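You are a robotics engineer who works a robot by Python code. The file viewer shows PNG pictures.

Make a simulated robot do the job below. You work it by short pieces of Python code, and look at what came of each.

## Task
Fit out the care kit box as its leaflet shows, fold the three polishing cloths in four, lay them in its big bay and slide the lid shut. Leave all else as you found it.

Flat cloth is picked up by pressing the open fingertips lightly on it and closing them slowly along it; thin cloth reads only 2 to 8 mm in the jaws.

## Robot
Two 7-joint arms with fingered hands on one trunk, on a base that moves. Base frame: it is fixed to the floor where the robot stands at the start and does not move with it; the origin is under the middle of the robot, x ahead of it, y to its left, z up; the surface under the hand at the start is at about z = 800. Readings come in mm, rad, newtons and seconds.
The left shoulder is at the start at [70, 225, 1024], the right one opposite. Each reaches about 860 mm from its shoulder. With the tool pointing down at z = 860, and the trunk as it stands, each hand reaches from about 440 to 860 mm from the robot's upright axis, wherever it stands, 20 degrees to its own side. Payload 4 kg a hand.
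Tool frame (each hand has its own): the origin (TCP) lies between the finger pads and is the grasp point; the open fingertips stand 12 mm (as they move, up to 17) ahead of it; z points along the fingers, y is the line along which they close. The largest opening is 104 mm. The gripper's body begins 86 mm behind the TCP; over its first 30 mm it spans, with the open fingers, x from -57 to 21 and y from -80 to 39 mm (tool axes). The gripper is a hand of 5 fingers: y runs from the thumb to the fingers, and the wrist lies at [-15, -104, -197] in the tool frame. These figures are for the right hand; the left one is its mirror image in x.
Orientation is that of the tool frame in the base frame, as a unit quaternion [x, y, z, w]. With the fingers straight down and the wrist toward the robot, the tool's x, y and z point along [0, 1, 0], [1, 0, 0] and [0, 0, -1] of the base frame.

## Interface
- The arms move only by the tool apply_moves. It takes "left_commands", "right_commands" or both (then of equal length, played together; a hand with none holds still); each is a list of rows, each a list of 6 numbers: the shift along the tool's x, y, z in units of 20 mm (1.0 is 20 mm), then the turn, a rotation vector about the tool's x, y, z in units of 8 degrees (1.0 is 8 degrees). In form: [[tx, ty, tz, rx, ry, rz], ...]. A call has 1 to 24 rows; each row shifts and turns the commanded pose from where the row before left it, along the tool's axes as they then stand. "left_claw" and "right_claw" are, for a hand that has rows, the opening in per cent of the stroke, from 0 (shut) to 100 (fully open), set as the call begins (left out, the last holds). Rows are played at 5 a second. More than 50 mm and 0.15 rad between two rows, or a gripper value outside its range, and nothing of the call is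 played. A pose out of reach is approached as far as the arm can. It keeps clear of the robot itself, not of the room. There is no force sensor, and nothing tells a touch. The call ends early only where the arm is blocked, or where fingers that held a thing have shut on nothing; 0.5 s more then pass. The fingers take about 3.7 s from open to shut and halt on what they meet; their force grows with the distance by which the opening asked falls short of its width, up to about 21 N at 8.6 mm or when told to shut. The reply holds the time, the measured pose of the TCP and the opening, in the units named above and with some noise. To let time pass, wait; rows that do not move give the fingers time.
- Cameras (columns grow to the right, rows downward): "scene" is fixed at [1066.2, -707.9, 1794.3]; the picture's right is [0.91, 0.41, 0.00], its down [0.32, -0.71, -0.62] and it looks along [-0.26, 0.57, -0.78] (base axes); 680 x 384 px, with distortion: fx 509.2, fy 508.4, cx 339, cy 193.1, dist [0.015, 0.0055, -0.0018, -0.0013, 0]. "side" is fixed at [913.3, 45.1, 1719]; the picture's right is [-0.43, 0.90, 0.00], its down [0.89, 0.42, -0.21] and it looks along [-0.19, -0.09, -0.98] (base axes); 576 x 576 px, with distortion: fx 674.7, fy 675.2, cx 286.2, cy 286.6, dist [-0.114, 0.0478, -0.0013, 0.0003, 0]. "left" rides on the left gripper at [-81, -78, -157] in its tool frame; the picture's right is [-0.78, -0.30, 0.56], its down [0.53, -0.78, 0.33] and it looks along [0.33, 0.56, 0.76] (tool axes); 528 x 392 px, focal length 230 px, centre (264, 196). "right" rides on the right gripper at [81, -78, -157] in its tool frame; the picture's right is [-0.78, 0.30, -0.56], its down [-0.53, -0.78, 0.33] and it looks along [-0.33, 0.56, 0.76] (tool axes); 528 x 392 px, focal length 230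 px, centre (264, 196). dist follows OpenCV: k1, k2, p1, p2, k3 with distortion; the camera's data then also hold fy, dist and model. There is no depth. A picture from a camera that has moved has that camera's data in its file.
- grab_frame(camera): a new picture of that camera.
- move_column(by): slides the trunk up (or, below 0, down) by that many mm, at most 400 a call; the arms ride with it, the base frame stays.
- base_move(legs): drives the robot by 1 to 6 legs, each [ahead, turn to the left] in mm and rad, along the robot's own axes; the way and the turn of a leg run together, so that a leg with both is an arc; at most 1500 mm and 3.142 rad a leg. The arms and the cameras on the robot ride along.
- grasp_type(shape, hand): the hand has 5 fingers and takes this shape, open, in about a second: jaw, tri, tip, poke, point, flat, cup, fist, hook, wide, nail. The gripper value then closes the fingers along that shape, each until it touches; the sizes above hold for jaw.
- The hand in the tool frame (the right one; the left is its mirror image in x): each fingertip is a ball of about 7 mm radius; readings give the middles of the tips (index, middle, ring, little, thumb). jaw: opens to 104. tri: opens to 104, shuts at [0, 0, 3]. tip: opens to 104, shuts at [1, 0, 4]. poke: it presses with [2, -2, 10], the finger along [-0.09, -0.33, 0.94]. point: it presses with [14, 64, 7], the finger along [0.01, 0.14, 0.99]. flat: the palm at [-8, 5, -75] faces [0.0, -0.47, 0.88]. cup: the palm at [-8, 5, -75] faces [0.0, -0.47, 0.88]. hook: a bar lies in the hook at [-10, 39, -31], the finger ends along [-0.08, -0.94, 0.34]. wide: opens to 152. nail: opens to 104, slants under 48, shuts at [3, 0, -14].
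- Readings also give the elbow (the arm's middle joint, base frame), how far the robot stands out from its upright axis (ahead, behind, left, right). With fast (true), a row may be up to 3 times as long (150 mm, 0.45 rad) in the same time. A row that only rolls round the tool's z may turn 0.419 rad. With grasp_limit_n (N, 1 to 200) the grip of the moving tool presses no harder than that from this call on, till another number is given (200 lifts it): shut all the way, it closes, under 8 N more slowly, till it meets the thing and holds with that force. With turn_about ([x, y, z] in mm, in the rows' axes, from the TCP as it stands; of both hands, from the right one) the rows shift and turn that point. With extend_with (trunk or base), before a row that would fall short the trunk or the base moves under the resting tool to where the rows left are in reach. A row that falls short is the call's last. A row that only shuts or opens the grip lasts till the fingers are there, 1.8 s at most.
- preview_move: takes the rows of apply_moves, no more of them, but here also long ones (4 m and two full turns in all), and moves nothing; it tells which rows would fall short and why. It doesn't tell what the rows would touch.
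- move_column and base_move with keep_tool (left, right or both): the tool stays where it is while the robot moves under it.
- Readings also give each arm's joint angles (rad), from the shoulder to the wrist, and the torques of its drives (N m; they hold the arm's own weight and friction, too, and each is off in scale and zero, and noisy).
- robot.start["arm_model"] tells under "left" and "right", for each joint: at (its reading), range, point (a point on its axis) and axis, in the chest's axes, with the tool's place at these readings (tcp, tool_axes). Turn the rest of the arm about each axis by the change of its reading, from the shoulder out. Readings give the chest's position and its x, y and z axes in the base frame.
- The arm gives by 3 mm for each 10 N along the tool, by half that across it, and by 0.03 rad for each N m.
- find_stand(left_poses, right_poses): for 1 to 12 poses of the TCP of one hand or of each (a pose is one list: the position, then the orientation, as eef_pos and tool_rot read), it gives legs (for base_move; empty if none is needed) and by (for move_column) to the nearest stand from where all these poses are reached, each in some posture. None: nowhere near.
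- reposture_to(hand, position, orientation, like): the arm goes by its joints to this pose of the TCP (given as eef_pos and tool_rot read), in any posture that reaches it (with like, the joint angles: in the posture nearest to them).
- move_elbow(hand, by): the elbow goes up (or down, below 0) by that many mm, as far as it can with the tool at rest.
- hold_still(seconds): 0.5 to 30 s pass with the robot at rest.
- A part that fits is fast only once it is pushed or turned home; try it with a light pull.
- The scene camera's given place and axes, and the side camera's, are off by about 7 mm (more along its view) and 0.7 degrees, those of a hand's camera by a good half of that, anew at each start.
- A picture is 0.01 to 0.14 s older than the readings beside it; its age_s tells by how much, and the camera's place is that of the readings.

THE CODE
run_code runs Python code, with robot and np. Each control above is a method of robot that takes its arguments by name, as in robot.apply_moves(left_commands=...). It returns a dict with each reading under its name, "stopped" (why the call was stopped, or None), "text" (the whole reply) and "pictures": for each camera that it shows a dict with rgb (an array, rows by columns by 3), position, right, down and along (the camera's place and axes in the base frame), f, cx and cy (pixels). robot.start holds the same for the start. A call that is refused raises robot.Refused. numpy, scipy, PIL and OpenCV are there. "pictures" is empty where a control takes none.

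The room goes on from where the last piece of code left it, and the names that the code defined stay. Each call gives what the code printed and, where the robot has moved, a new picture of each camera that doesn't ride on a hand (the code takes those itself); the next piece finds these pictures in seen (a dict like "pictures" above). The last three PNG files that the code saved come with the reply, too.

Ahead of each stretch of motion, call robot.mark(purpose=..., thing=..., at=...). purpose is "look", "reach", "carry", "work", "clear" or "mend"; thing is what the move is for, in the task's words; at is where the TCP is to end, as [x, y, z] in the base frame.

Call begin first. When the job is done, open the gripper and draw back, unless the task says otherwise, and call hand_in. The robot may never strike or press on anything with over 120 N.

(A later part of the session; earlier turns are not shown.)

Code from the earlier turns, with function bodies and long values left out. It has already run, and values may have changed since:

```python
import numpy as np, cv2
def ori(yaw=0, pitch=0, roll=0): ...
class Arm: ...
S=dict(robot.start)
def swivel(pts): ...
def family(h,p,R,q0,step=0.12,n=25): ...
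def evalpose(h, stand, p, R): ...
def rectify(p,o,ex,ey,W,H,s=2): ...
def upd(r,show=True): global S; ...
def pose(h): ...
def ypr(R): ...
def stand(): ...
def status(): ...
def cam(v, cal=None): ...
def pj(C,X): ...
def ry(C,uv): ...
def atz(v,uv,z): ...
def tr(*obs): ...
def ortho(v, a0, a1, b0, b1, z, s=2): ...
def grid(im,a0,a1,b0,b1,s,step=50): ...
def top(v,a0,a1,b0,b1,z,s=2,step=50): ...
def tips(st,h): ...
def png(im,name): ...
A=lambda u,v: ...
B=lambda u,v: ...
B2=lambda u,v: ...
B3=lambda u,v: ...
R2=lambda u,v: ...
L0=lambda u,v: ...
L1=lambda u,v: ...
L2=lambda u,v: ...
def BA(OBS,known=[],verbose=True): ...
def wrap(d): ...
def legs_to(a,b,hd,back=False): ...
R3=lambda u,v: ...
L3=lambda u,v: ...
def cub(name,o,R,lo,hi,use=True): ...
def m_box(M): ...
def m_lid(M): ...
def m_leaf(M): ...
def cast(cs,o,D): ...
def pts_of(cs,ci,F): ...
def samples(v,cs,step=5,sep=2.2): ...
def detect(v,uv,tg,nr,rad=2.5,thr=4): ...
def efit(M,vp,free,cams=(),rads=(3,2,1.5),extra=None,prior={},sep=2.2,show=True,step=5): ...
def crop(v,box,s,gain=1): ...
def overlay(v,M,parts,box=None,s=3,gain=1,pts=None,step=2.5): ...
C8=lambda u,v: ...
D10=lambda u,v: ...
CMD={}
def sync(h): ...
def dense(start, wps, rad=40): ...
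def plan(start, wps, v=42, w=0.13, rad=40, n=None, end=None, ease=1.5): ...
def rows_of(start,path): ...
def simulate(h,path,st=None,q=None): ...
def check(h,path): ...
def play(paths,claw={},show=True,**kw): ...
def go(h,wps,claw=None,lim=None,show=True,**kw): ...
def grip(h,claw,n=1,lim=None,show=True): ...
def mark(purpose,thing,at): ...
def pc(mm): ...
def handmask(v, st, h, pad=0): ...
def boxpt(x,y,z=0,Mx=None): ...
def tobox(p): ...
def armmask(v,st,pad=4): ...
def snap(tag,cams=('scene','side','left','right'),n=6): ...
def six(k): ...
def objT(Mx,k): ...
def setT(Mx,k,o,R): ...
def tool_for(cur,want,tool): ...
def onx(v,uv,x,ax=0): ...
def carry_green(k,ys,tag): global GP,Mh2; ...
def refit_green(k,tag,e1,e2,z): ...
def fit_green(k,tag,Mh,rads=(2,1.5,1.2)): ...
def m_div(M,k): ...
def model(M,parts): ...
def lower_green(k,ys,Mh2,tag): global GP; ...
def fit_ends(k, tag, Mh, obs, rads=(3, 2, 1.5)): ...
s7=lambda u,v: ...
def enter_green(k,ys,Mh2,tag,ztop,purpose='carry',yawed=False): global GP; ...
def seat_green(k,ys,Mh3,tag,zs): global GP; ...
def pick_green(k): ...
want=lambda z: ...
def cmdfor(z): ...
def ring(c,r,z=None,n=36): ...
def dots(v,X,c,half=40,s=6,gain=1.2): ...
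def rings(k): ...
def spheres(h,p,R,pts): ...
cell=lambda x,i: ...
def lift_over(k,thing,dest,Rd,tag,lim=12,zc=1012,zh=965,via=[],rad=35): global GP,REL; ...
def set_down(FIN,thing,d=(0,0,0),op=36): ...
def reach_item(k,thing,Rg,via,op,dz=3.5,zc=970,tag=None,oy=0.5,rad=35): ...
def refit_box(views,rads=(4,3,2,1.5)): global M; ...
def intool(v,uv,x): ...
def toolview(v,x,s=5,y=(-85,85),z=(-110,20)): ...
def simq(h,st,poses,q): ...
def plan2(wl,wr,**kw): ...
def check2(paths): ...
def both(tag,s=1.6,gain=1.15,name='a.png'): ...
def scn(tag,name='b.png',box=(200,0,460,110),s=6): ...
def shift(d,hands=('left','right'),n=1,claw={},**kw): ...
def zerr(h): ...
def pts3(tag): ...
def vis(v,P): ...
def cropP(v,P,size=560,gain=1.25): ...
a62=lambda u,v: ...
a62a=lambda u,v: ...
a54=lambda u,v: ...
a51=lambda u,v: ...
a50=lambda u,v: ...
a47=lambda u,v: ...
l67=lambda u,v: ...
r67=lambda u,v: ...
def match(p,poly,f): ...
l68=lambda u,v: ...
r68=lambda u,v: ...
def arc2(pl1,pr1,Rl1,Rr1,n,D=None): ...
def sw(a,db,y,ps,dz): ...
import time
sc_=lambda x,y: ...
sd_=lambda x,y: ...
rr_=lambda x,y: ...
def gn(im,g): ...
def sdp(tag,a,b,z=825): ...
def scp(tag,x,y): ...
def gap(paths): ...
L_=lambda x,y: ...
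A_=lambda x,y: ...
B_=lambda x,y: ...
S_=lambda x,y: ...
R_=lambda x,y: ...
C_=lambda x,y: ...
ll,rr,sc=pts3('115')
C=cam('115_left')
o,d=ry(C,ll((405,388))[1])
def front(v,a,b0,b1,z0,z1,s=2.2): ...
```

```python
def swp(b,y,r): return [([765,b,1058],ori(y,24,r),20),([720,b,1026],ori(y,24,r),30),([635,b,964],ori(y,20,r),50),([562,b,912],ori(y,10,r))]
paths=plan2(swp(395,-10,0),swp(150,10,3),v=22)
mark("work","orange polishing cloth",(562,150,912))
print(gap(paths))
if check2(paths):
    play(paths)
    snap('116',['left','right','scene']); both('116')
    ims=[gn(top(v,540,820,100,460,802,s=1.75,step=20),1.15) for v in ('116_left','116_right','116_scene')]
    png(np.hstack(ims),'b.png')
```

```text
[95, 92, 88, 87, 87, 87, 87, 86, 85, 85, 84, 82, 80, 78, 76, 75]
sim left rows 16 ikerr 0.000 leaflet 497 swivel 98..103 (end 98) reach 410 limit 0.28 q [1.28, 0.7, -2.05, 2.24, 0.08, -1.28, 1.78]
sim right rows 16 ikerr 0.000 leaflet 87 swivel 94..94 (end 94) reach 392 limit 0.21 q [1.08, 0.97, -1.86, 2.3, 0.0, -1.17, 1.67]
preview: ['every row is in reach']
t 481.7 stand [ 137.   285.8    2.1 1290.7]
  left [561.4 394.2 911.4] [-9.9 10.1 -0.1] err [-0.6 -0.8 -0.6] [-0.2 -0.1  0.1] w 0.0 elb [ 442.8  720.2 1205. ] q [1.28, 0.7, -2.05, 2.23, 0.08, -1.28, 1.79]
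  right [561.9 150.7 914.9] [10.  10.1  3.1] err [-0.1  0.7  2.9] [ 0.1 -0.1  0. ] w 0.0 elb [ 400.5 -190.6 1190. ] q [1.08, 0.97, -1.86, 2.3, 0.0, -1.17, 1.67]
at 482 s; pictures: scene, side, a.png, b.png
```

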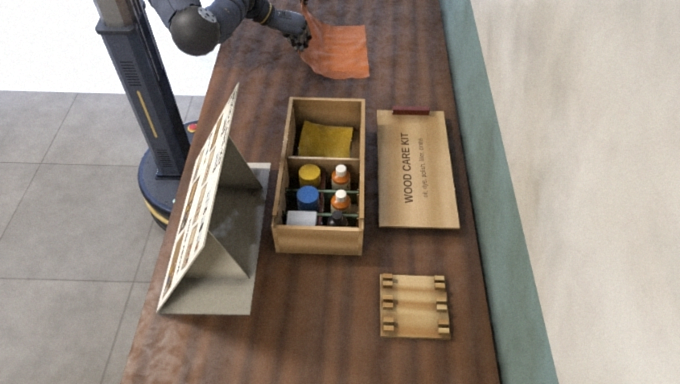

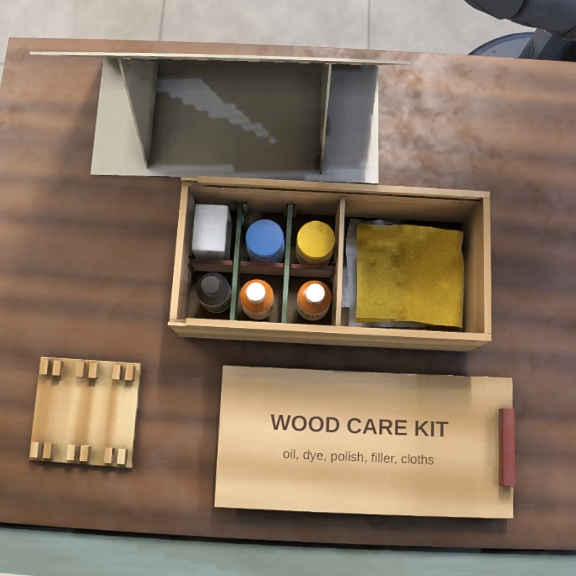

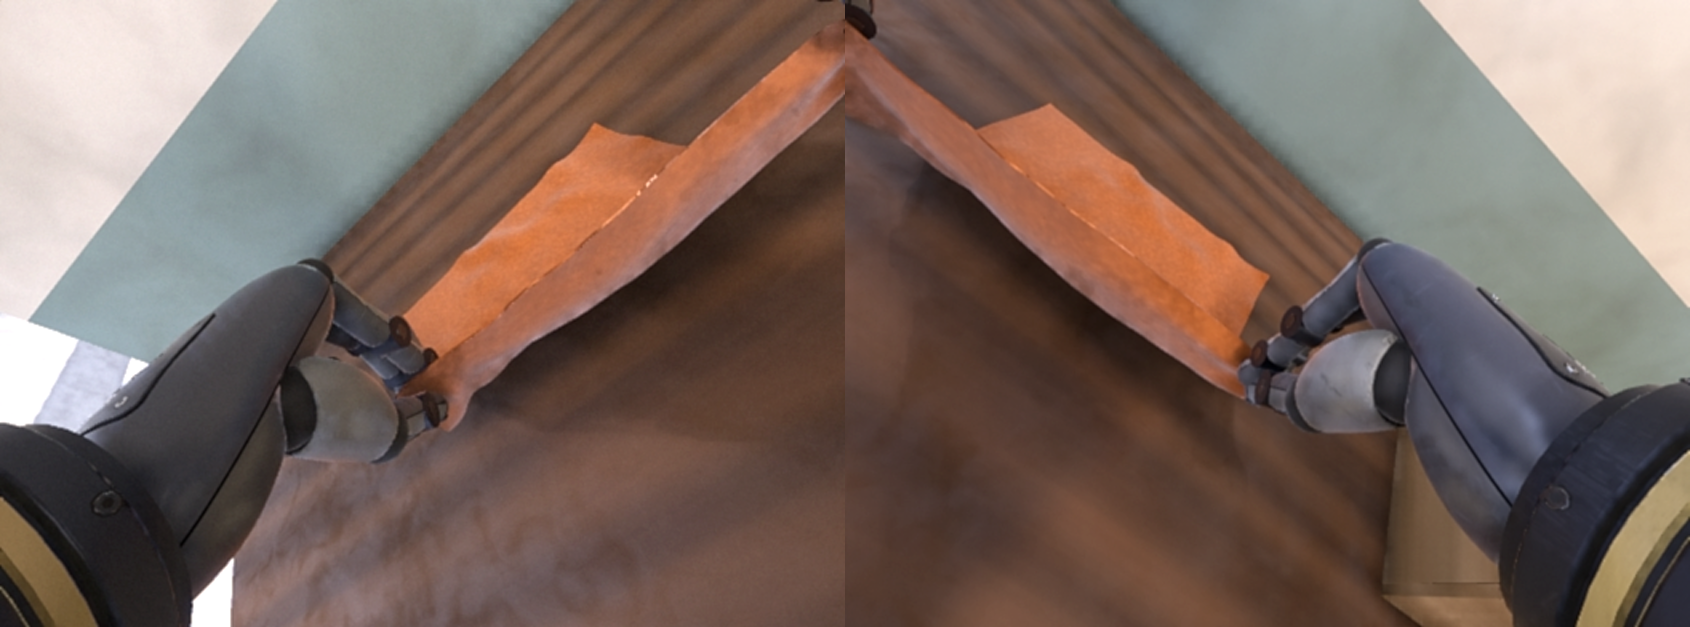

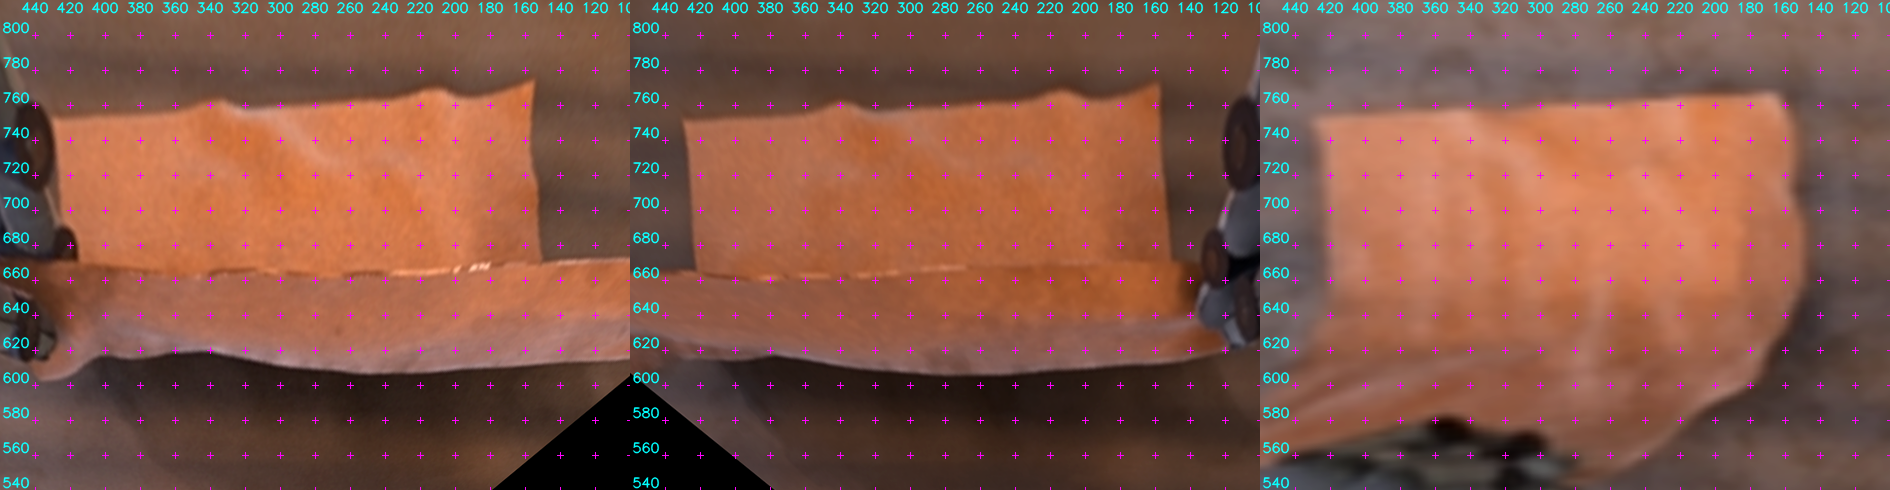

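```python
def fold(b0,b1,a1,y,r): return [([618,b0+(b1-b0)*.35,922],ori(y,0,r),35),([a1-56,b0+(b1-b0)*.7,895],ori(y,-8,r),35),([a1-14,b1,850],ori(y,-13,r),20),([a1,b1,825],ori(y,-15,r))]
paths=plan2(fold(395,414,741,-7,0),fold(150,170,753,13,0),v=18)
mark("work","orange polishing cloth",(753,170,825))
print(gap(paths))
if check2(paths):
    play(paths)
    snap('117',['left','right','scene']); both('117')
    ims=[gn(top(v,560,820,110,470,806,s=1.75,step=20),1.15) for v in ('117_left','117_right','117_scene')]
    png(np.hstack(ims),'b.png')
```

```text
[74, 69, 63, 58, 55, 53, 51, 49, 47, 46, 44, 42, 41, 39, 39]
sim left rows 15 ikerr 0.000 leaflet 494 swivel 98..108 (end 108) reach 559 limit 0.29 q [1.33, 0.34, -2.0, 1.15, 1.19, -0.75, 0.94]
sim right rows 15 ikerr 0.000 leaflet 88 swivel 94..101 (end 101) reach 558 limit 0.23 q [1.25, 0.43, -1.84, 1.16, 1.14, -0.79, 0.79]
preview: ['every row is in reach']
t 485.1 stand [ 137.1  285.9    2.1 1290.2]
  left [740.3 413.4 825. ] [ -6.8 -14.9  -0.3] err [-0.7 -0.6  0. ] [-0.3 -0.1  0.3] w 0.0 elb [ 499.1  618.7 1203. ] q [1.32, 0.35, -1.97, 1.16, 1.17, -0.76, 0.95]
  right [753.4 171.1 826.9] [ 13.2 -14.9  -0. ] err [0.4 1.1 1.9] [-0.  -0.1  0.2] w 0.0 elb [ 510.6  -45.7 1190. ] q [1.26, 0.43, -1.84, 1.16, 1.14, -0.79, 0.79]
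at 485 s; pictures: scene, side, a.png, b.png
```

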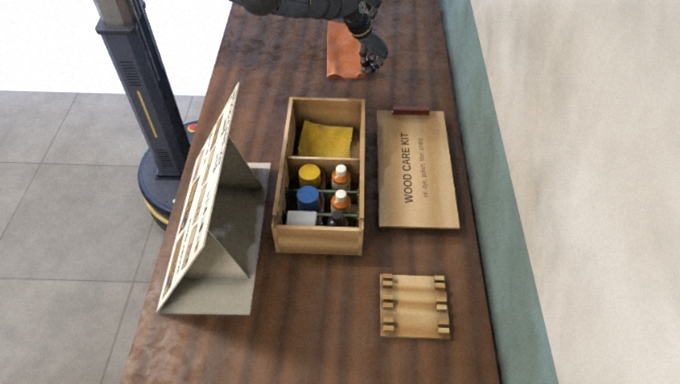

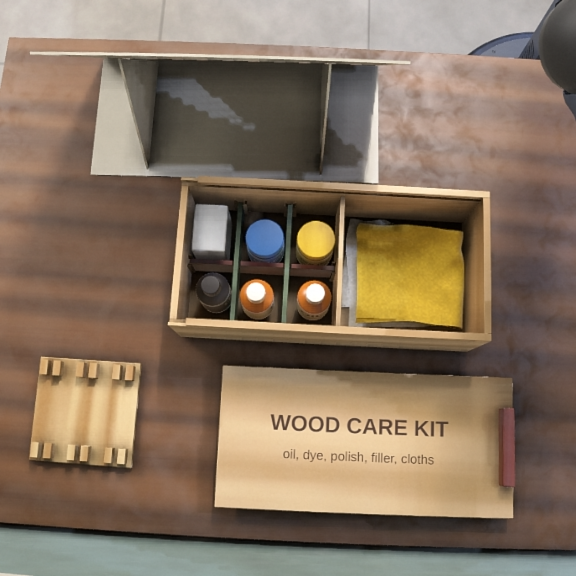

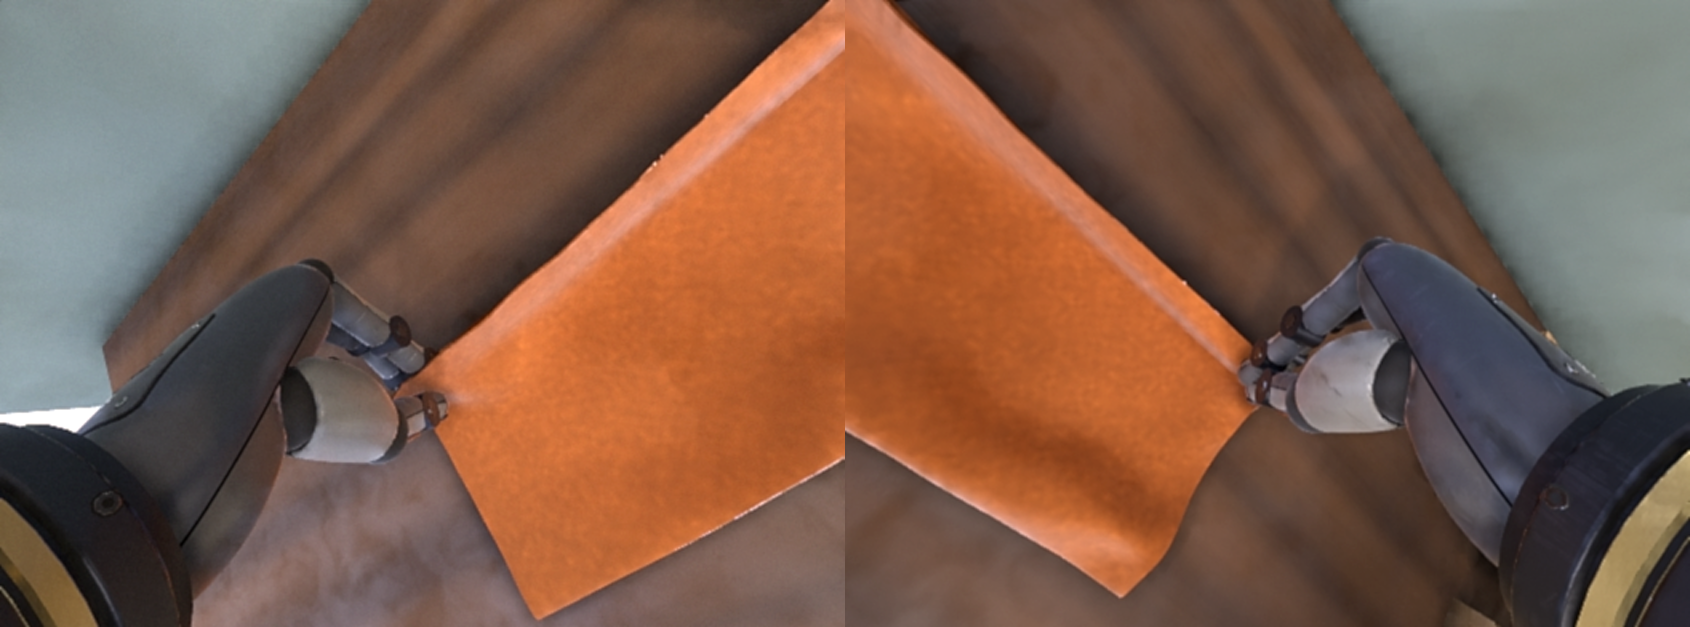

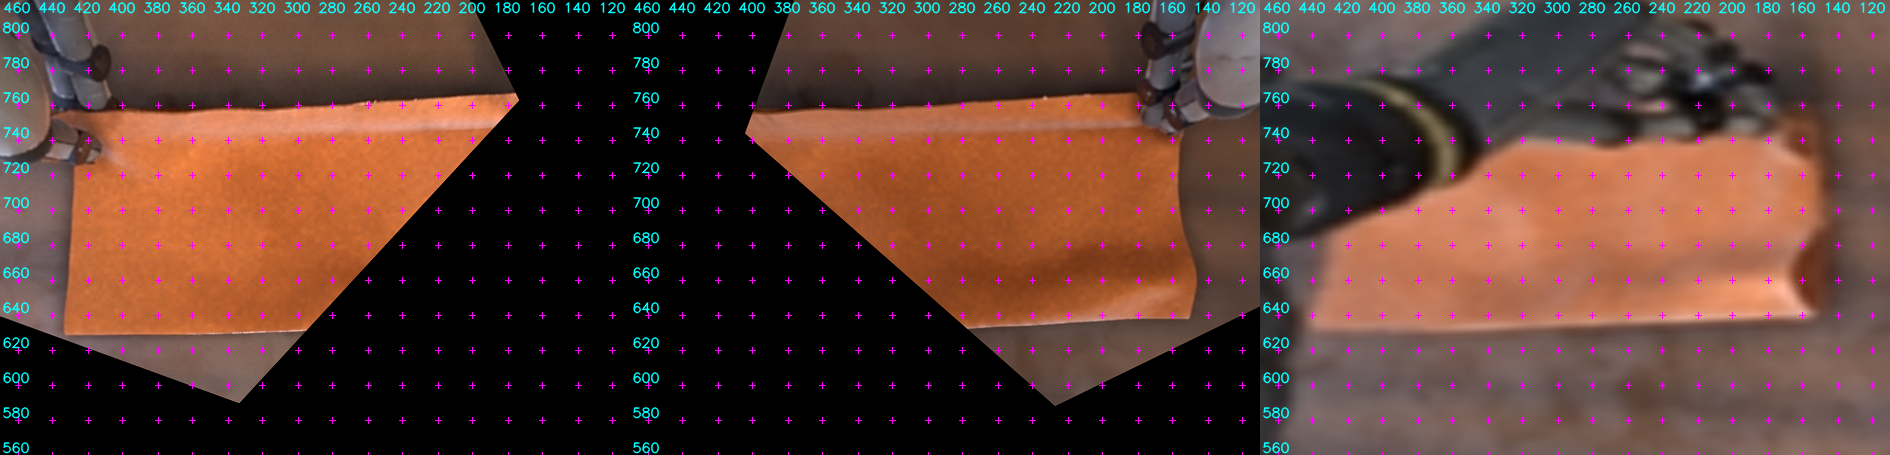

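```python
mark("clear","orange polishing cloth",(694,290,860))
rel={h:[(CMD[h][0]+np.array([1.0,0,0.2])*(i+1),CMD[h][1]) for i in range(4)] for h in ('left','right')}
pl=plan(rel['left'][-1],[([750,418,862],ori(-10,-12),20),([700,520,925],ori(-45,5))],v=30)
pr=plan(rel['right'][-1],[([762,168,862],ori(16,-12),20),([725,235,885],ori(60,-4),30),([694,290,858],ori(92,0))],v=30)
n=max(len(pl),len(pr)); pl=plan(rel['left'][-1],[([750,418,862],ori(-10,-12),20),([700,520,925],ori(-45,5))],v=30,n=n-3); pl+= [pl[-1]]*3
paths={'left':rel['left']+pl,'right':rel['right']+pr}; print(gap(paths),len(pl),len(pr))
if min(gap(paths))>25 and check2(paths):
    play(paths,{'left':pc(34),'right':pc(40)})
    snap('118',['left','right','scene']); both('118')
    ims=[gn(top(v,580,800,110,470,805,s=1.75,step=20),1.15) for v in ('118_left','118_right','118_scene')]
    png(np.hstack(ims),'b.png')
```

```text
[39, 39, 39, 39, 42, 48, 64, 87, 116, 147, 175, 176, 177, 173, 165, 153, 145, 142] 14 14
sim left rows 18 ikerr 0.000 leaflet 547 swivel 107..112 (end 110) reach 562 limit 0.49 q [1.5, 0.91, -2.03, 1.61, 1.71, -0.33, -0.27]
sim right rows 18 ikerr 0.000 leaflet 135 swivel 88..101 (end 88) reach 564 limit 0.72 q [1.16, 0.35, -1.62, 1.12, 1.89, -0.82, -1.07]
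preview: ['every row is in reach']
t 489.3 stand [ 137.1  285.6    2.1 1289.5]
  left [699.3 519.6 925.6] [-44.8   5.1   0. ] err [-0.7 -0.4  0.6] [-0.1 -0.1  0.2] w 34.9 elb [ 403.7  772.1 1268. ] q [1.51, 0.92, -2.05, 1.62, 1.7, -0.32, -0.25]
  right [693.1 291.2 860.5] [92.1  0.3  0.2] err [-0.9  1.2  2.5] [0.3 0.2 0.1] w 39.4 elb [ 507.2  -22.8 1161. ] q [1.16, 0.36, -1.6, 1.13, 1.88, -0.83, -1.06]
at 489 s; pictures: scene, side, a.png, b.png
```

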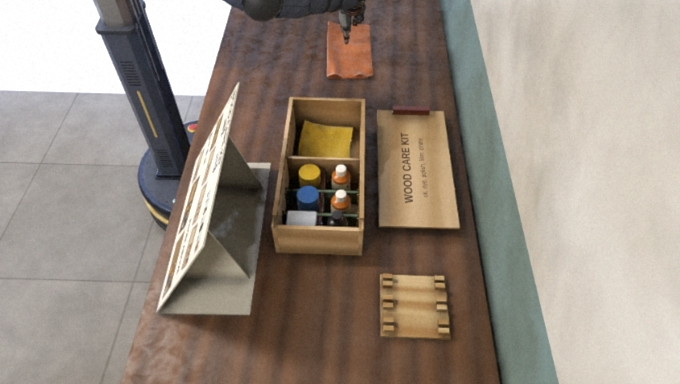

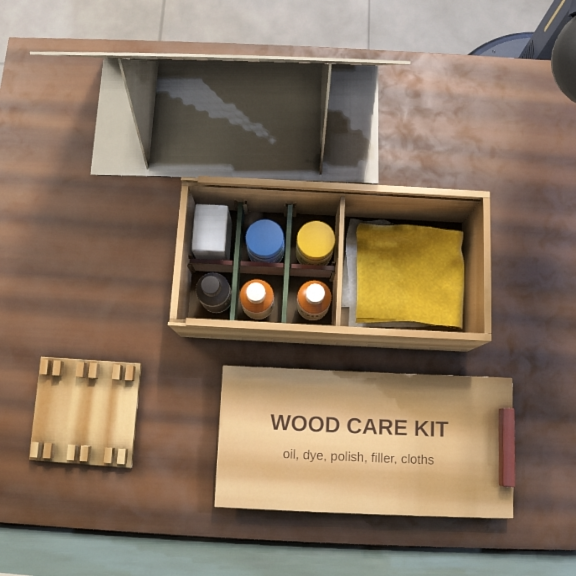

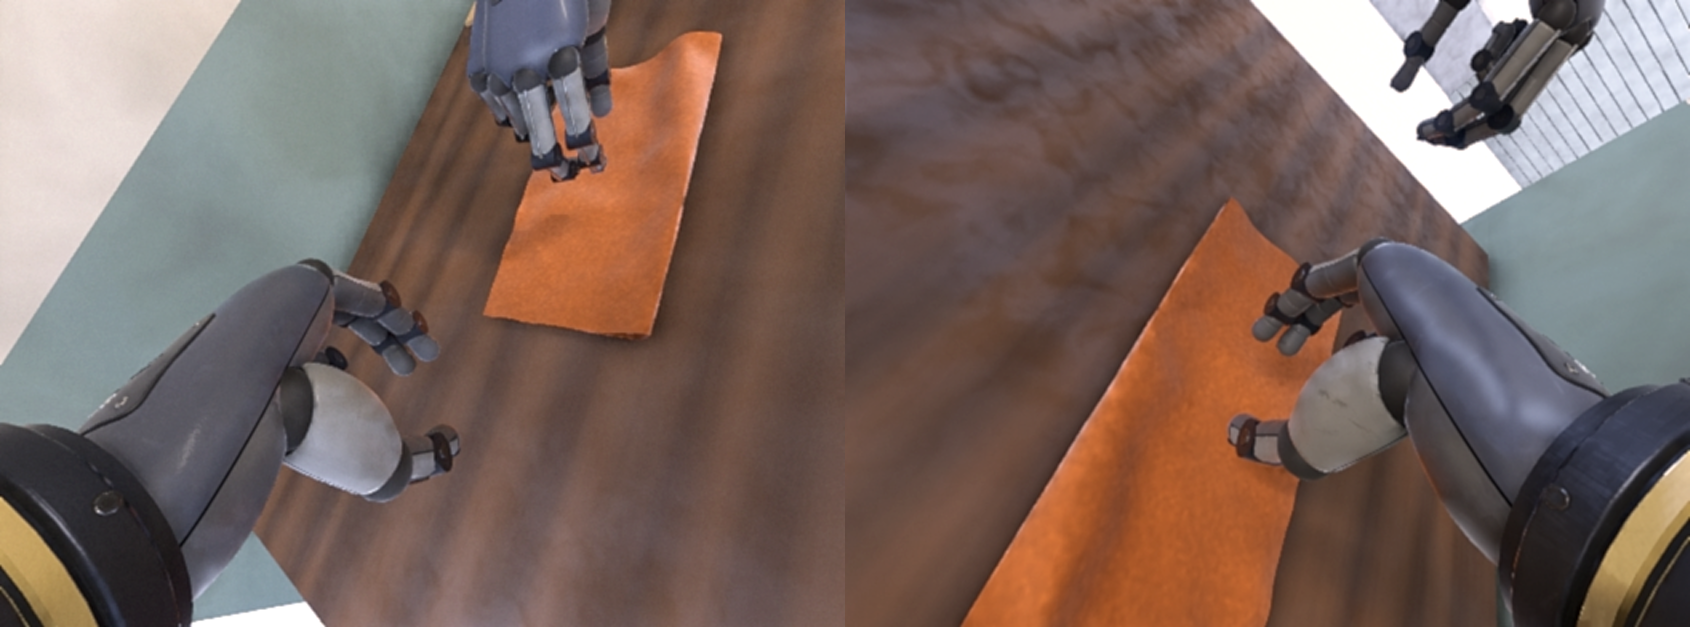

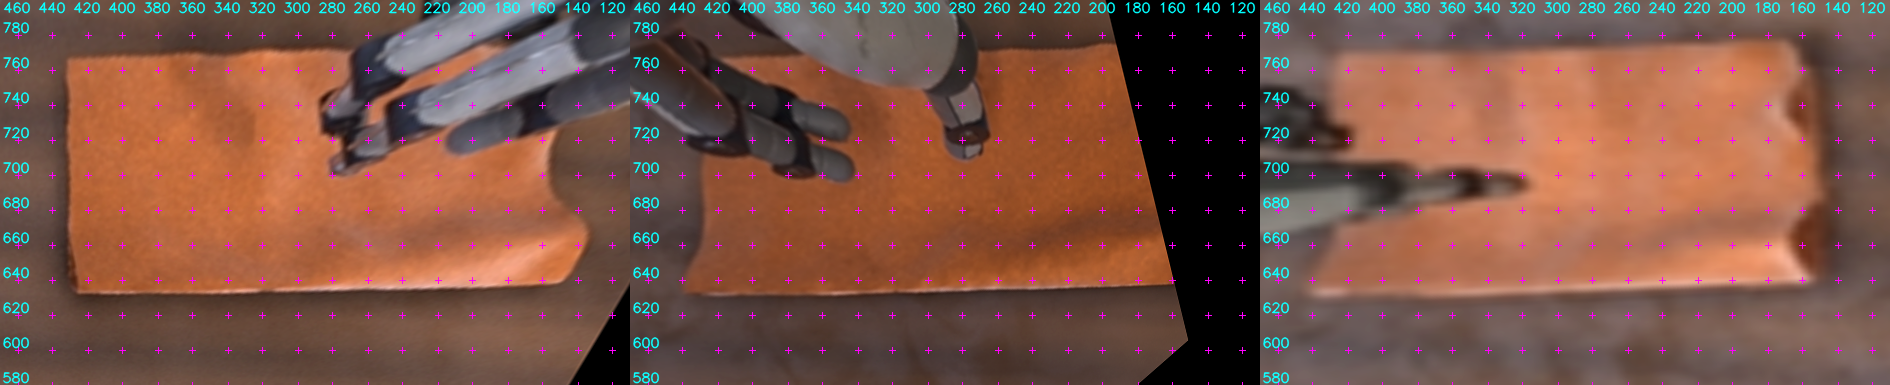

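```python
g=np.array([699.5,291,809.8])
mark("reach","orange polishing cloth",g)
go('right',[(g+[0,0,20],ori(91.5),10),(g,ori(91.5))],claw=pc(50),v=16,end=(10,6))
print(tips(S,'right'))
mark("work","orange polishing cloth",(699,291,950))
play({'right':[CMD['right']]*10},{'right':0},True,grasp_limit_n=12)
snap('119a',['left','right'])
go('right',[(g+[0,0,58],ori(91.5))],v=16)
snap('119',['left','right','scene']); both('119'); scn('119'); both('119a',name='c.png')
```

```text
t 491.1 stand [ 137.   285.8    2.1 1289.6]
  right [699.1 292.4 813.5] [91.5  0.2  0.1] err [-0.4  1.4  3.7] [0.2 0.1 0. ] w 47.8 elb [ 499.2    2.3 1133. ] q [1.06, 0.28, -1.56, 0.95, 1.89, -0.83, -1.19]
[[689.3 322.8 809.9]
 [707.7 324.3 810.4]
 [723.9 286.7 868.5]
 [735.5 284.2 876. ]
 [700.9 259.8 810.5]]
t 495.2 stand [ 136.5  286.     2.1 1289.5]
  right [698.7 293.  814.1] [91.5  0.2  0.1] err [-0.8  2.   4.3] [0.2 0.1 0. ] w 0.0 elb [ 499.6    3.3 1133. ] q [1.06, 0.28, -1.56, 0.95, 1.89, -0.83, -1.19]
t 496.8 stand [ 137.3  286.     2.1 1290.7]
  right [699.3 292.1 870.5] [91.6  0.2  0.1] err [-0.2  1.1  2.7] [0.2 0.1 0.1] w 0.0 elb [ 508.9  -21.2 1166. ] q [1.17, 0.35, -1.59, 1.12, 1.87, -0.85, -1.04]
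at 497 s; pictures: scene, side, a.png, b.png, c.png
```

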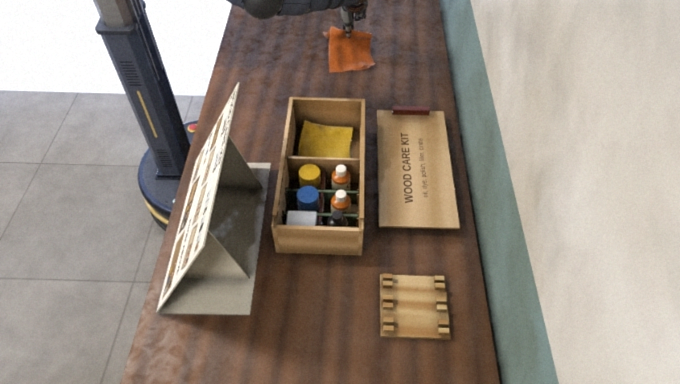

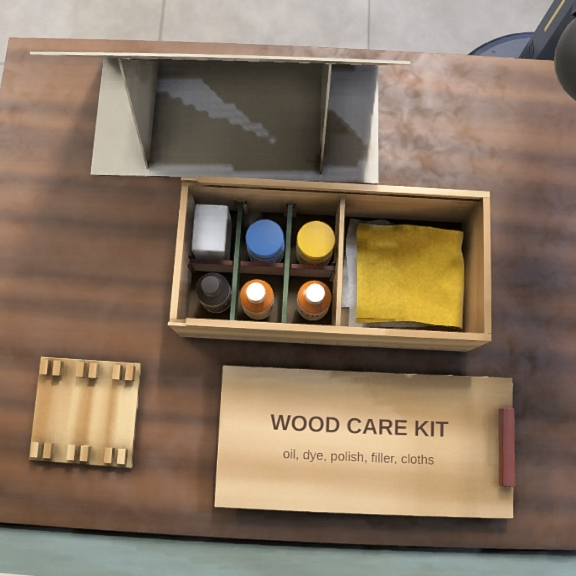

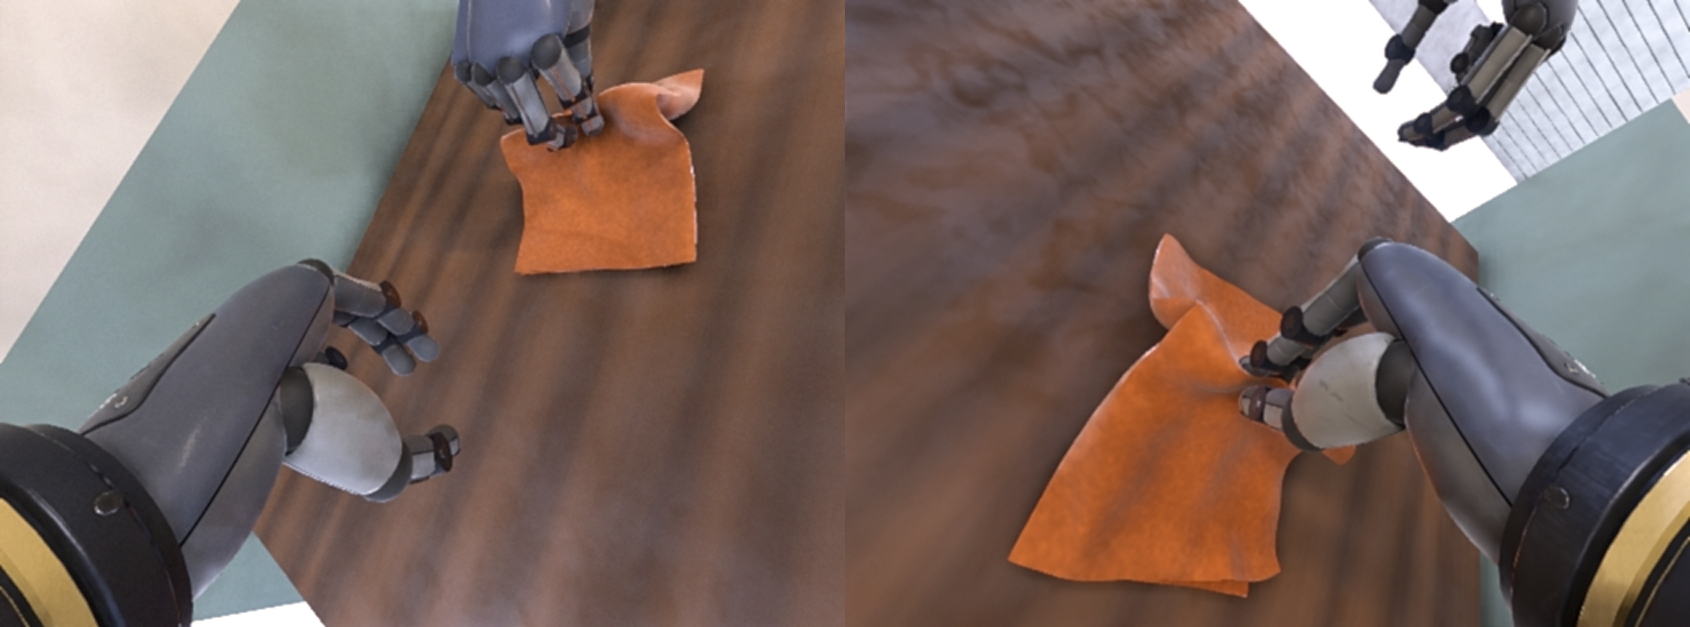

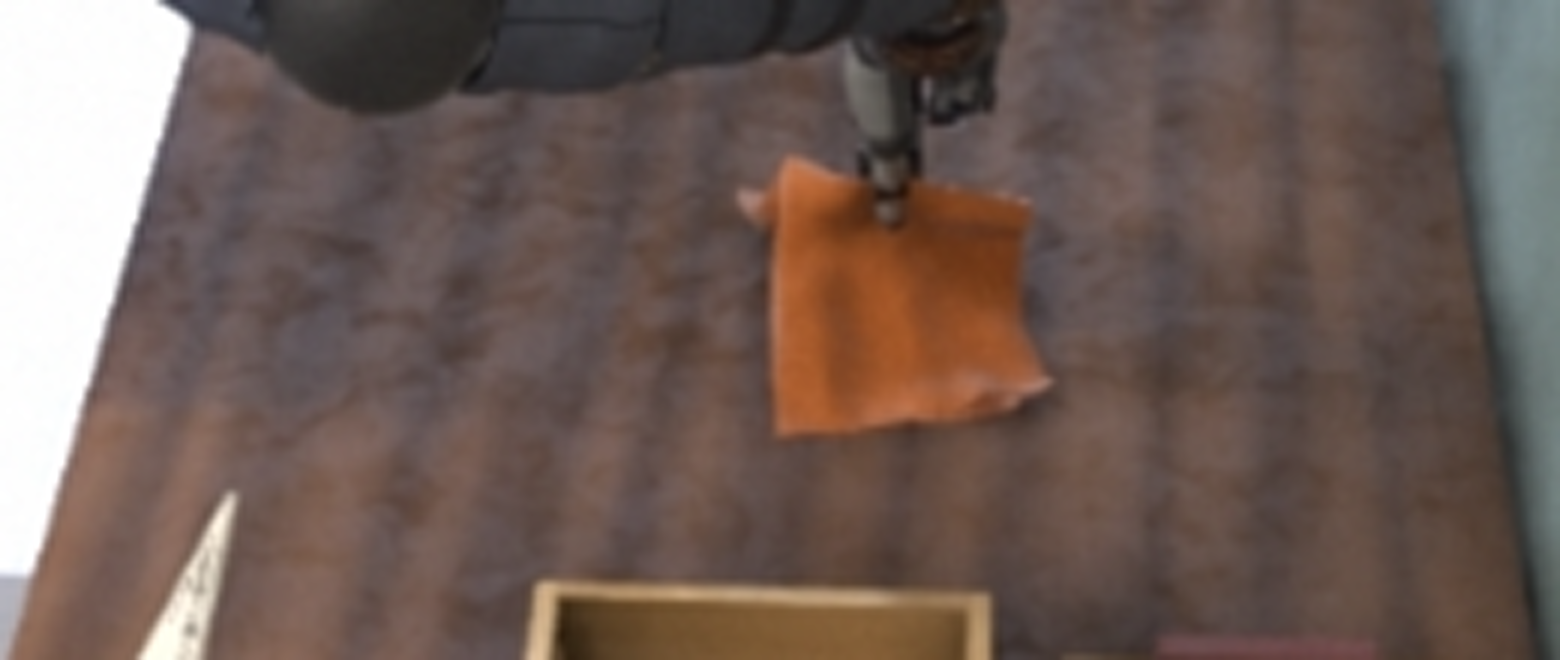

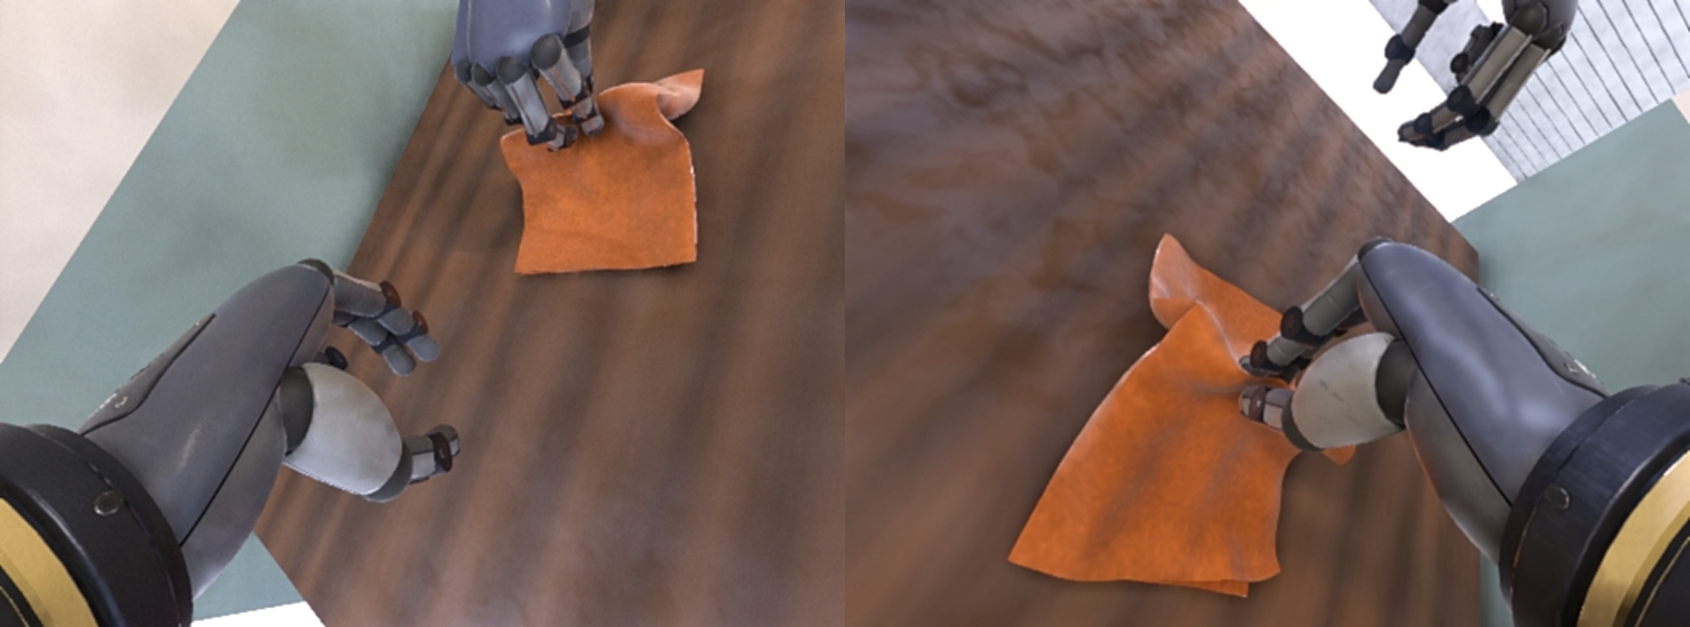

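```python
go('right',[((699.5,291,934),ori(91.5))],v=16)
snap('120',['left','right','scene']); both('120'); scn('120')
png(crop('120_left',(290,0,460,150),6,1.2),'c.png')
```

```text
t 498.6 stand [ 137.3  286.     2.1 1290.8]
  right [700.  291.7 936.7] [91.5  0.2  0.1] err [0.5 0.7 2.7] [0.2 0.1 0. ] w 0.0 elb [ 516.5  -39.5 1203. ] q [1.28, 0.41, -1.6, 1.26, 1.88, -0.9, -0.92]
at 499 s; pictures: scene, side, a.png, b.png, c.png
```

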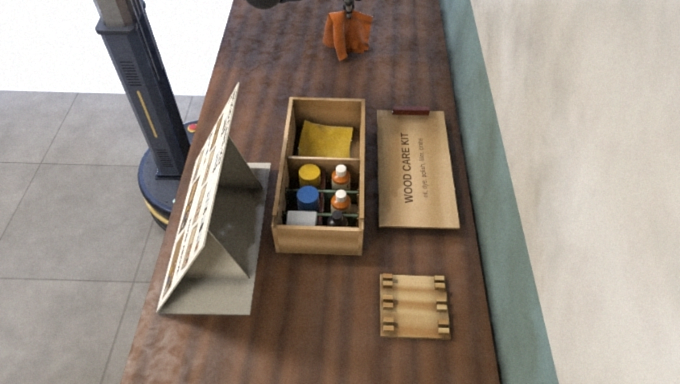

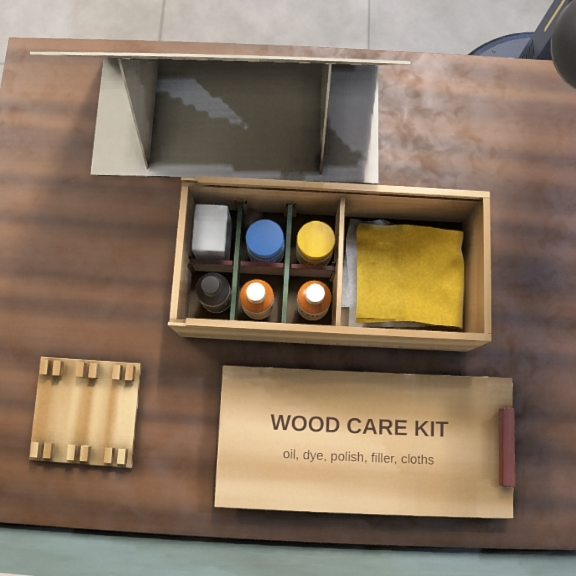

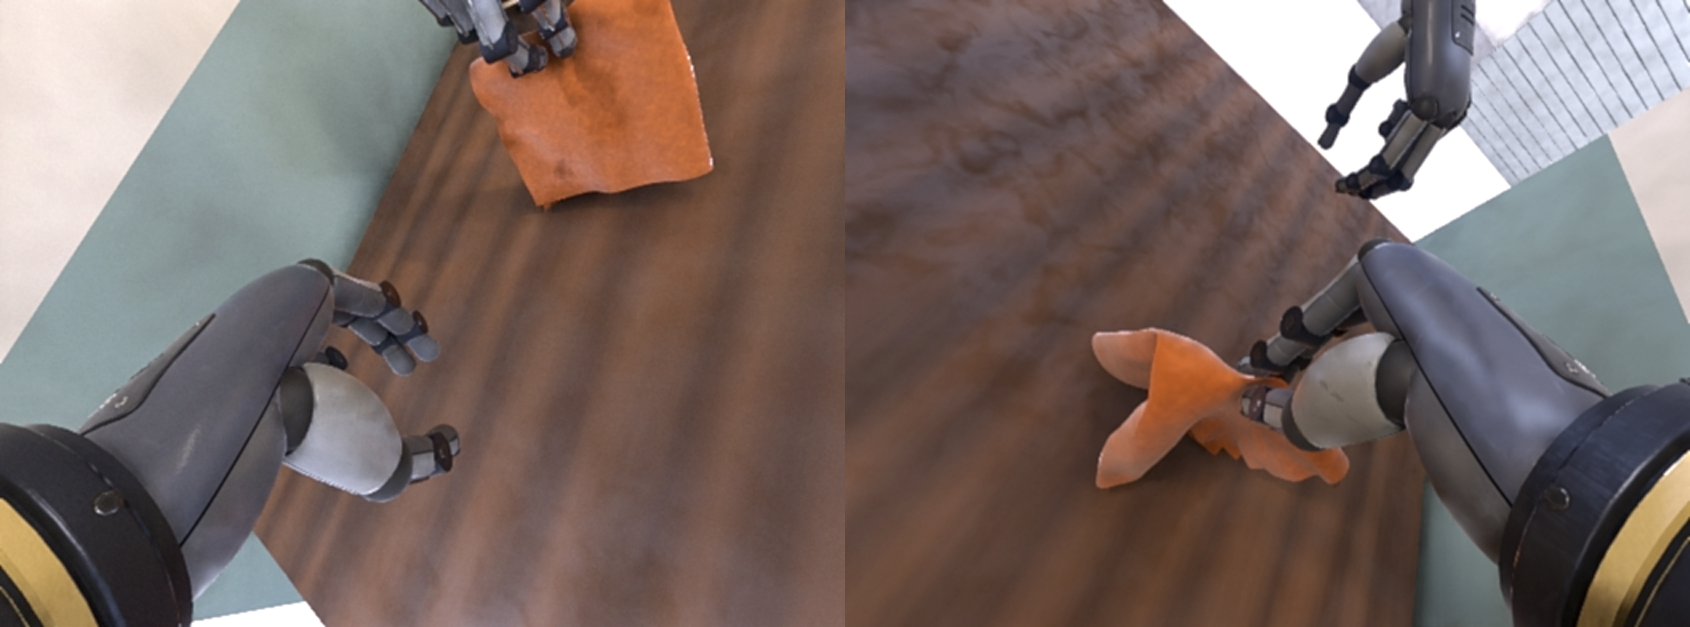

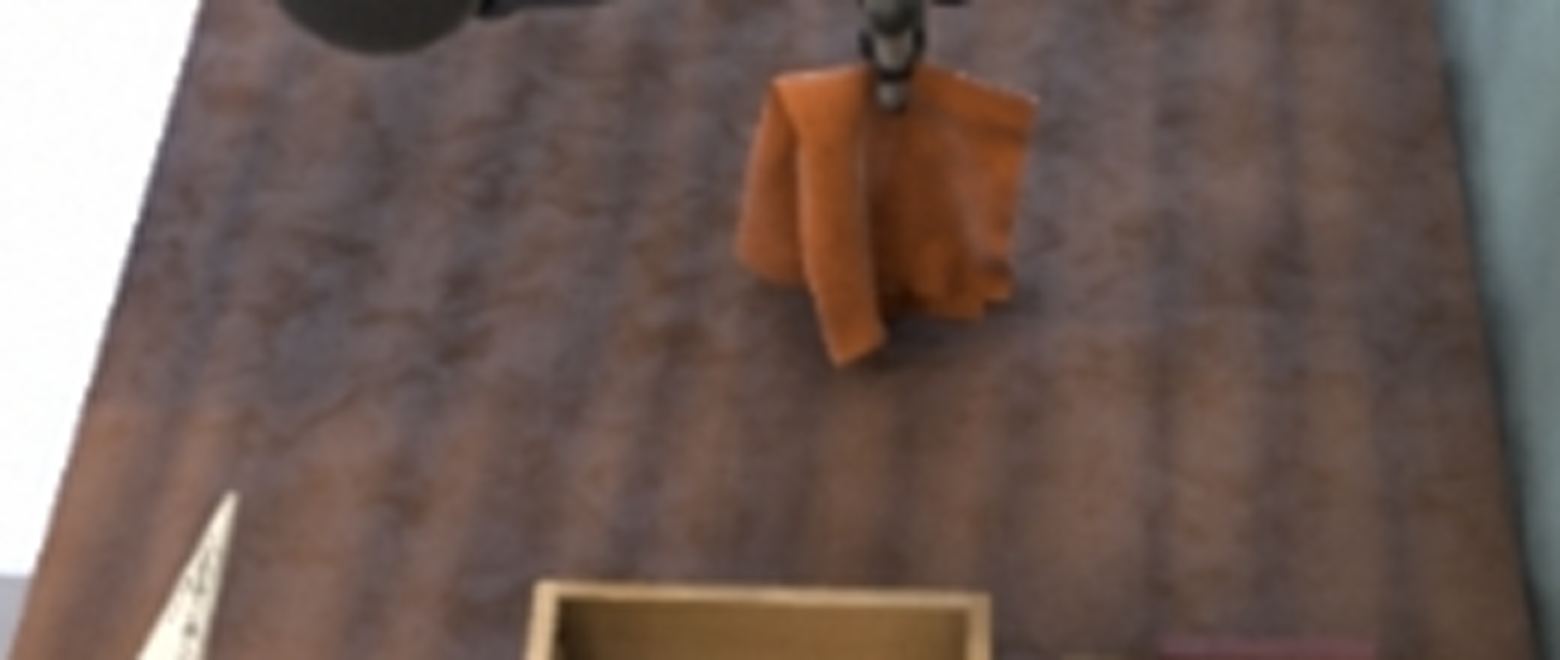

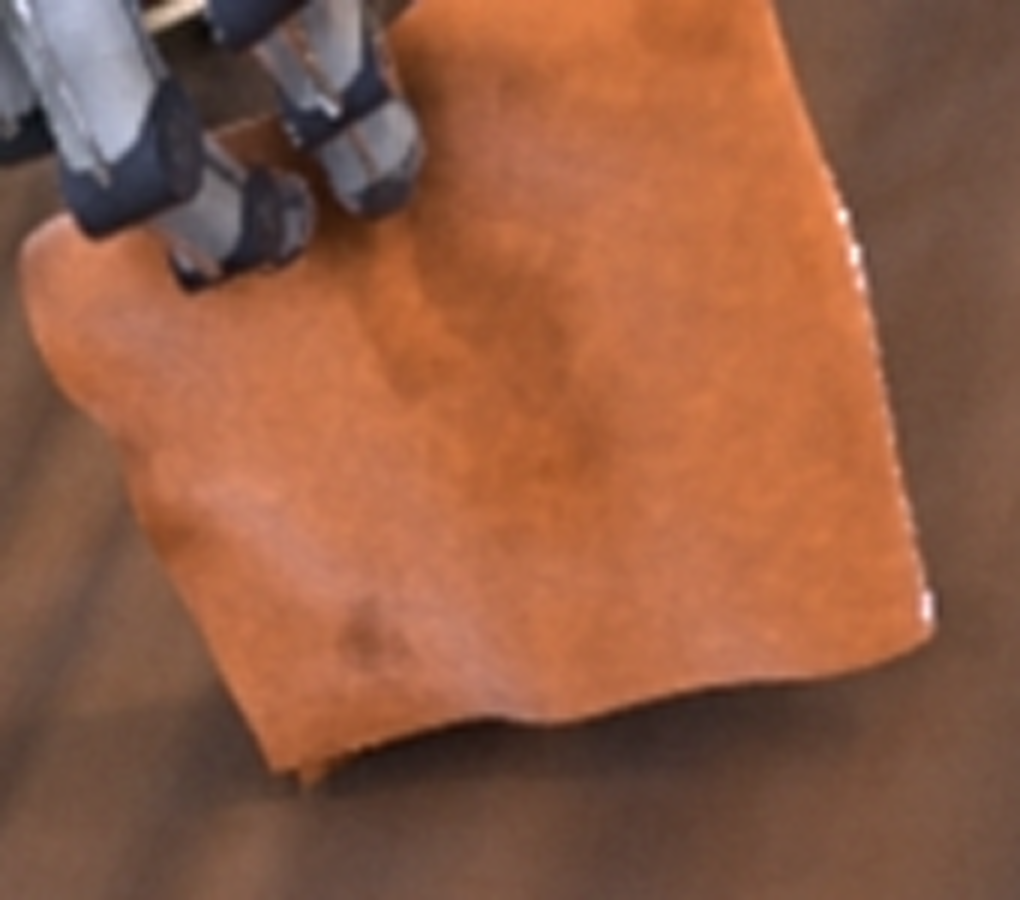

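```python
ll,rr,sc=pts3('120')
print('flute end',tr(sc((838,365)),rr((1098,488))),tr(sc((888,340)),rr((1135,478))))
print('+b near corner',tr(sc((738,255)),rr((1093,337)),ll((712,168))))
print('+b far corner',tr(ll((538,205)),sc((1008,275))),tr(ll((538,205)),sc((1008,300))),tr(ll((548,209)),sc((980,318))))
print('-b far corners',tr(sc((980,318)),rr((1216,455))),tr(sc((1008,300)),rr((1238,459))))
print('ridge near',tr(sc((778,78)),rr((1158,332))),'ridge far',tr(sc((1038,100)),rr((1345,465)),ll((472,68))))
png(np.hstack([crop('120_right',(140,190,330,320),6,1.2),crop('120_scene',(315,0,380,65),12,1.25)]),'a.png')
```

```text
flute end (array([676.4, 222.8, 812.3]), [0.4, 0.4]) (array([698.1, 237.5, 815.8]), [3.3, 3.3])
+b near corner (array([620.1, 303.9, 819.7]), [1.5, 0.8, 0.9])
+b far corner (array([758.8, 311.3, 801.8]), [5.4, 5.4]) (array([761.6, 304.4, 792.6]), [2.7, 2.7]) (array([750.5, 303.3, 783.8]), [1.0, 1.0])
-b far corners (array([749.2, 277.6, 802.4]), [0.5, 0.5]) (array([763.8, 280.4, 812.2]), [0.9, 0.9])
ridge near (array([643.3, 280.6, 936.8]), [1.7, 1.7]) ridge far (array([771. , 276.3, 929.3]), [1.6, 0.5, 1.2])
at 499 s; pictures: a.png
```

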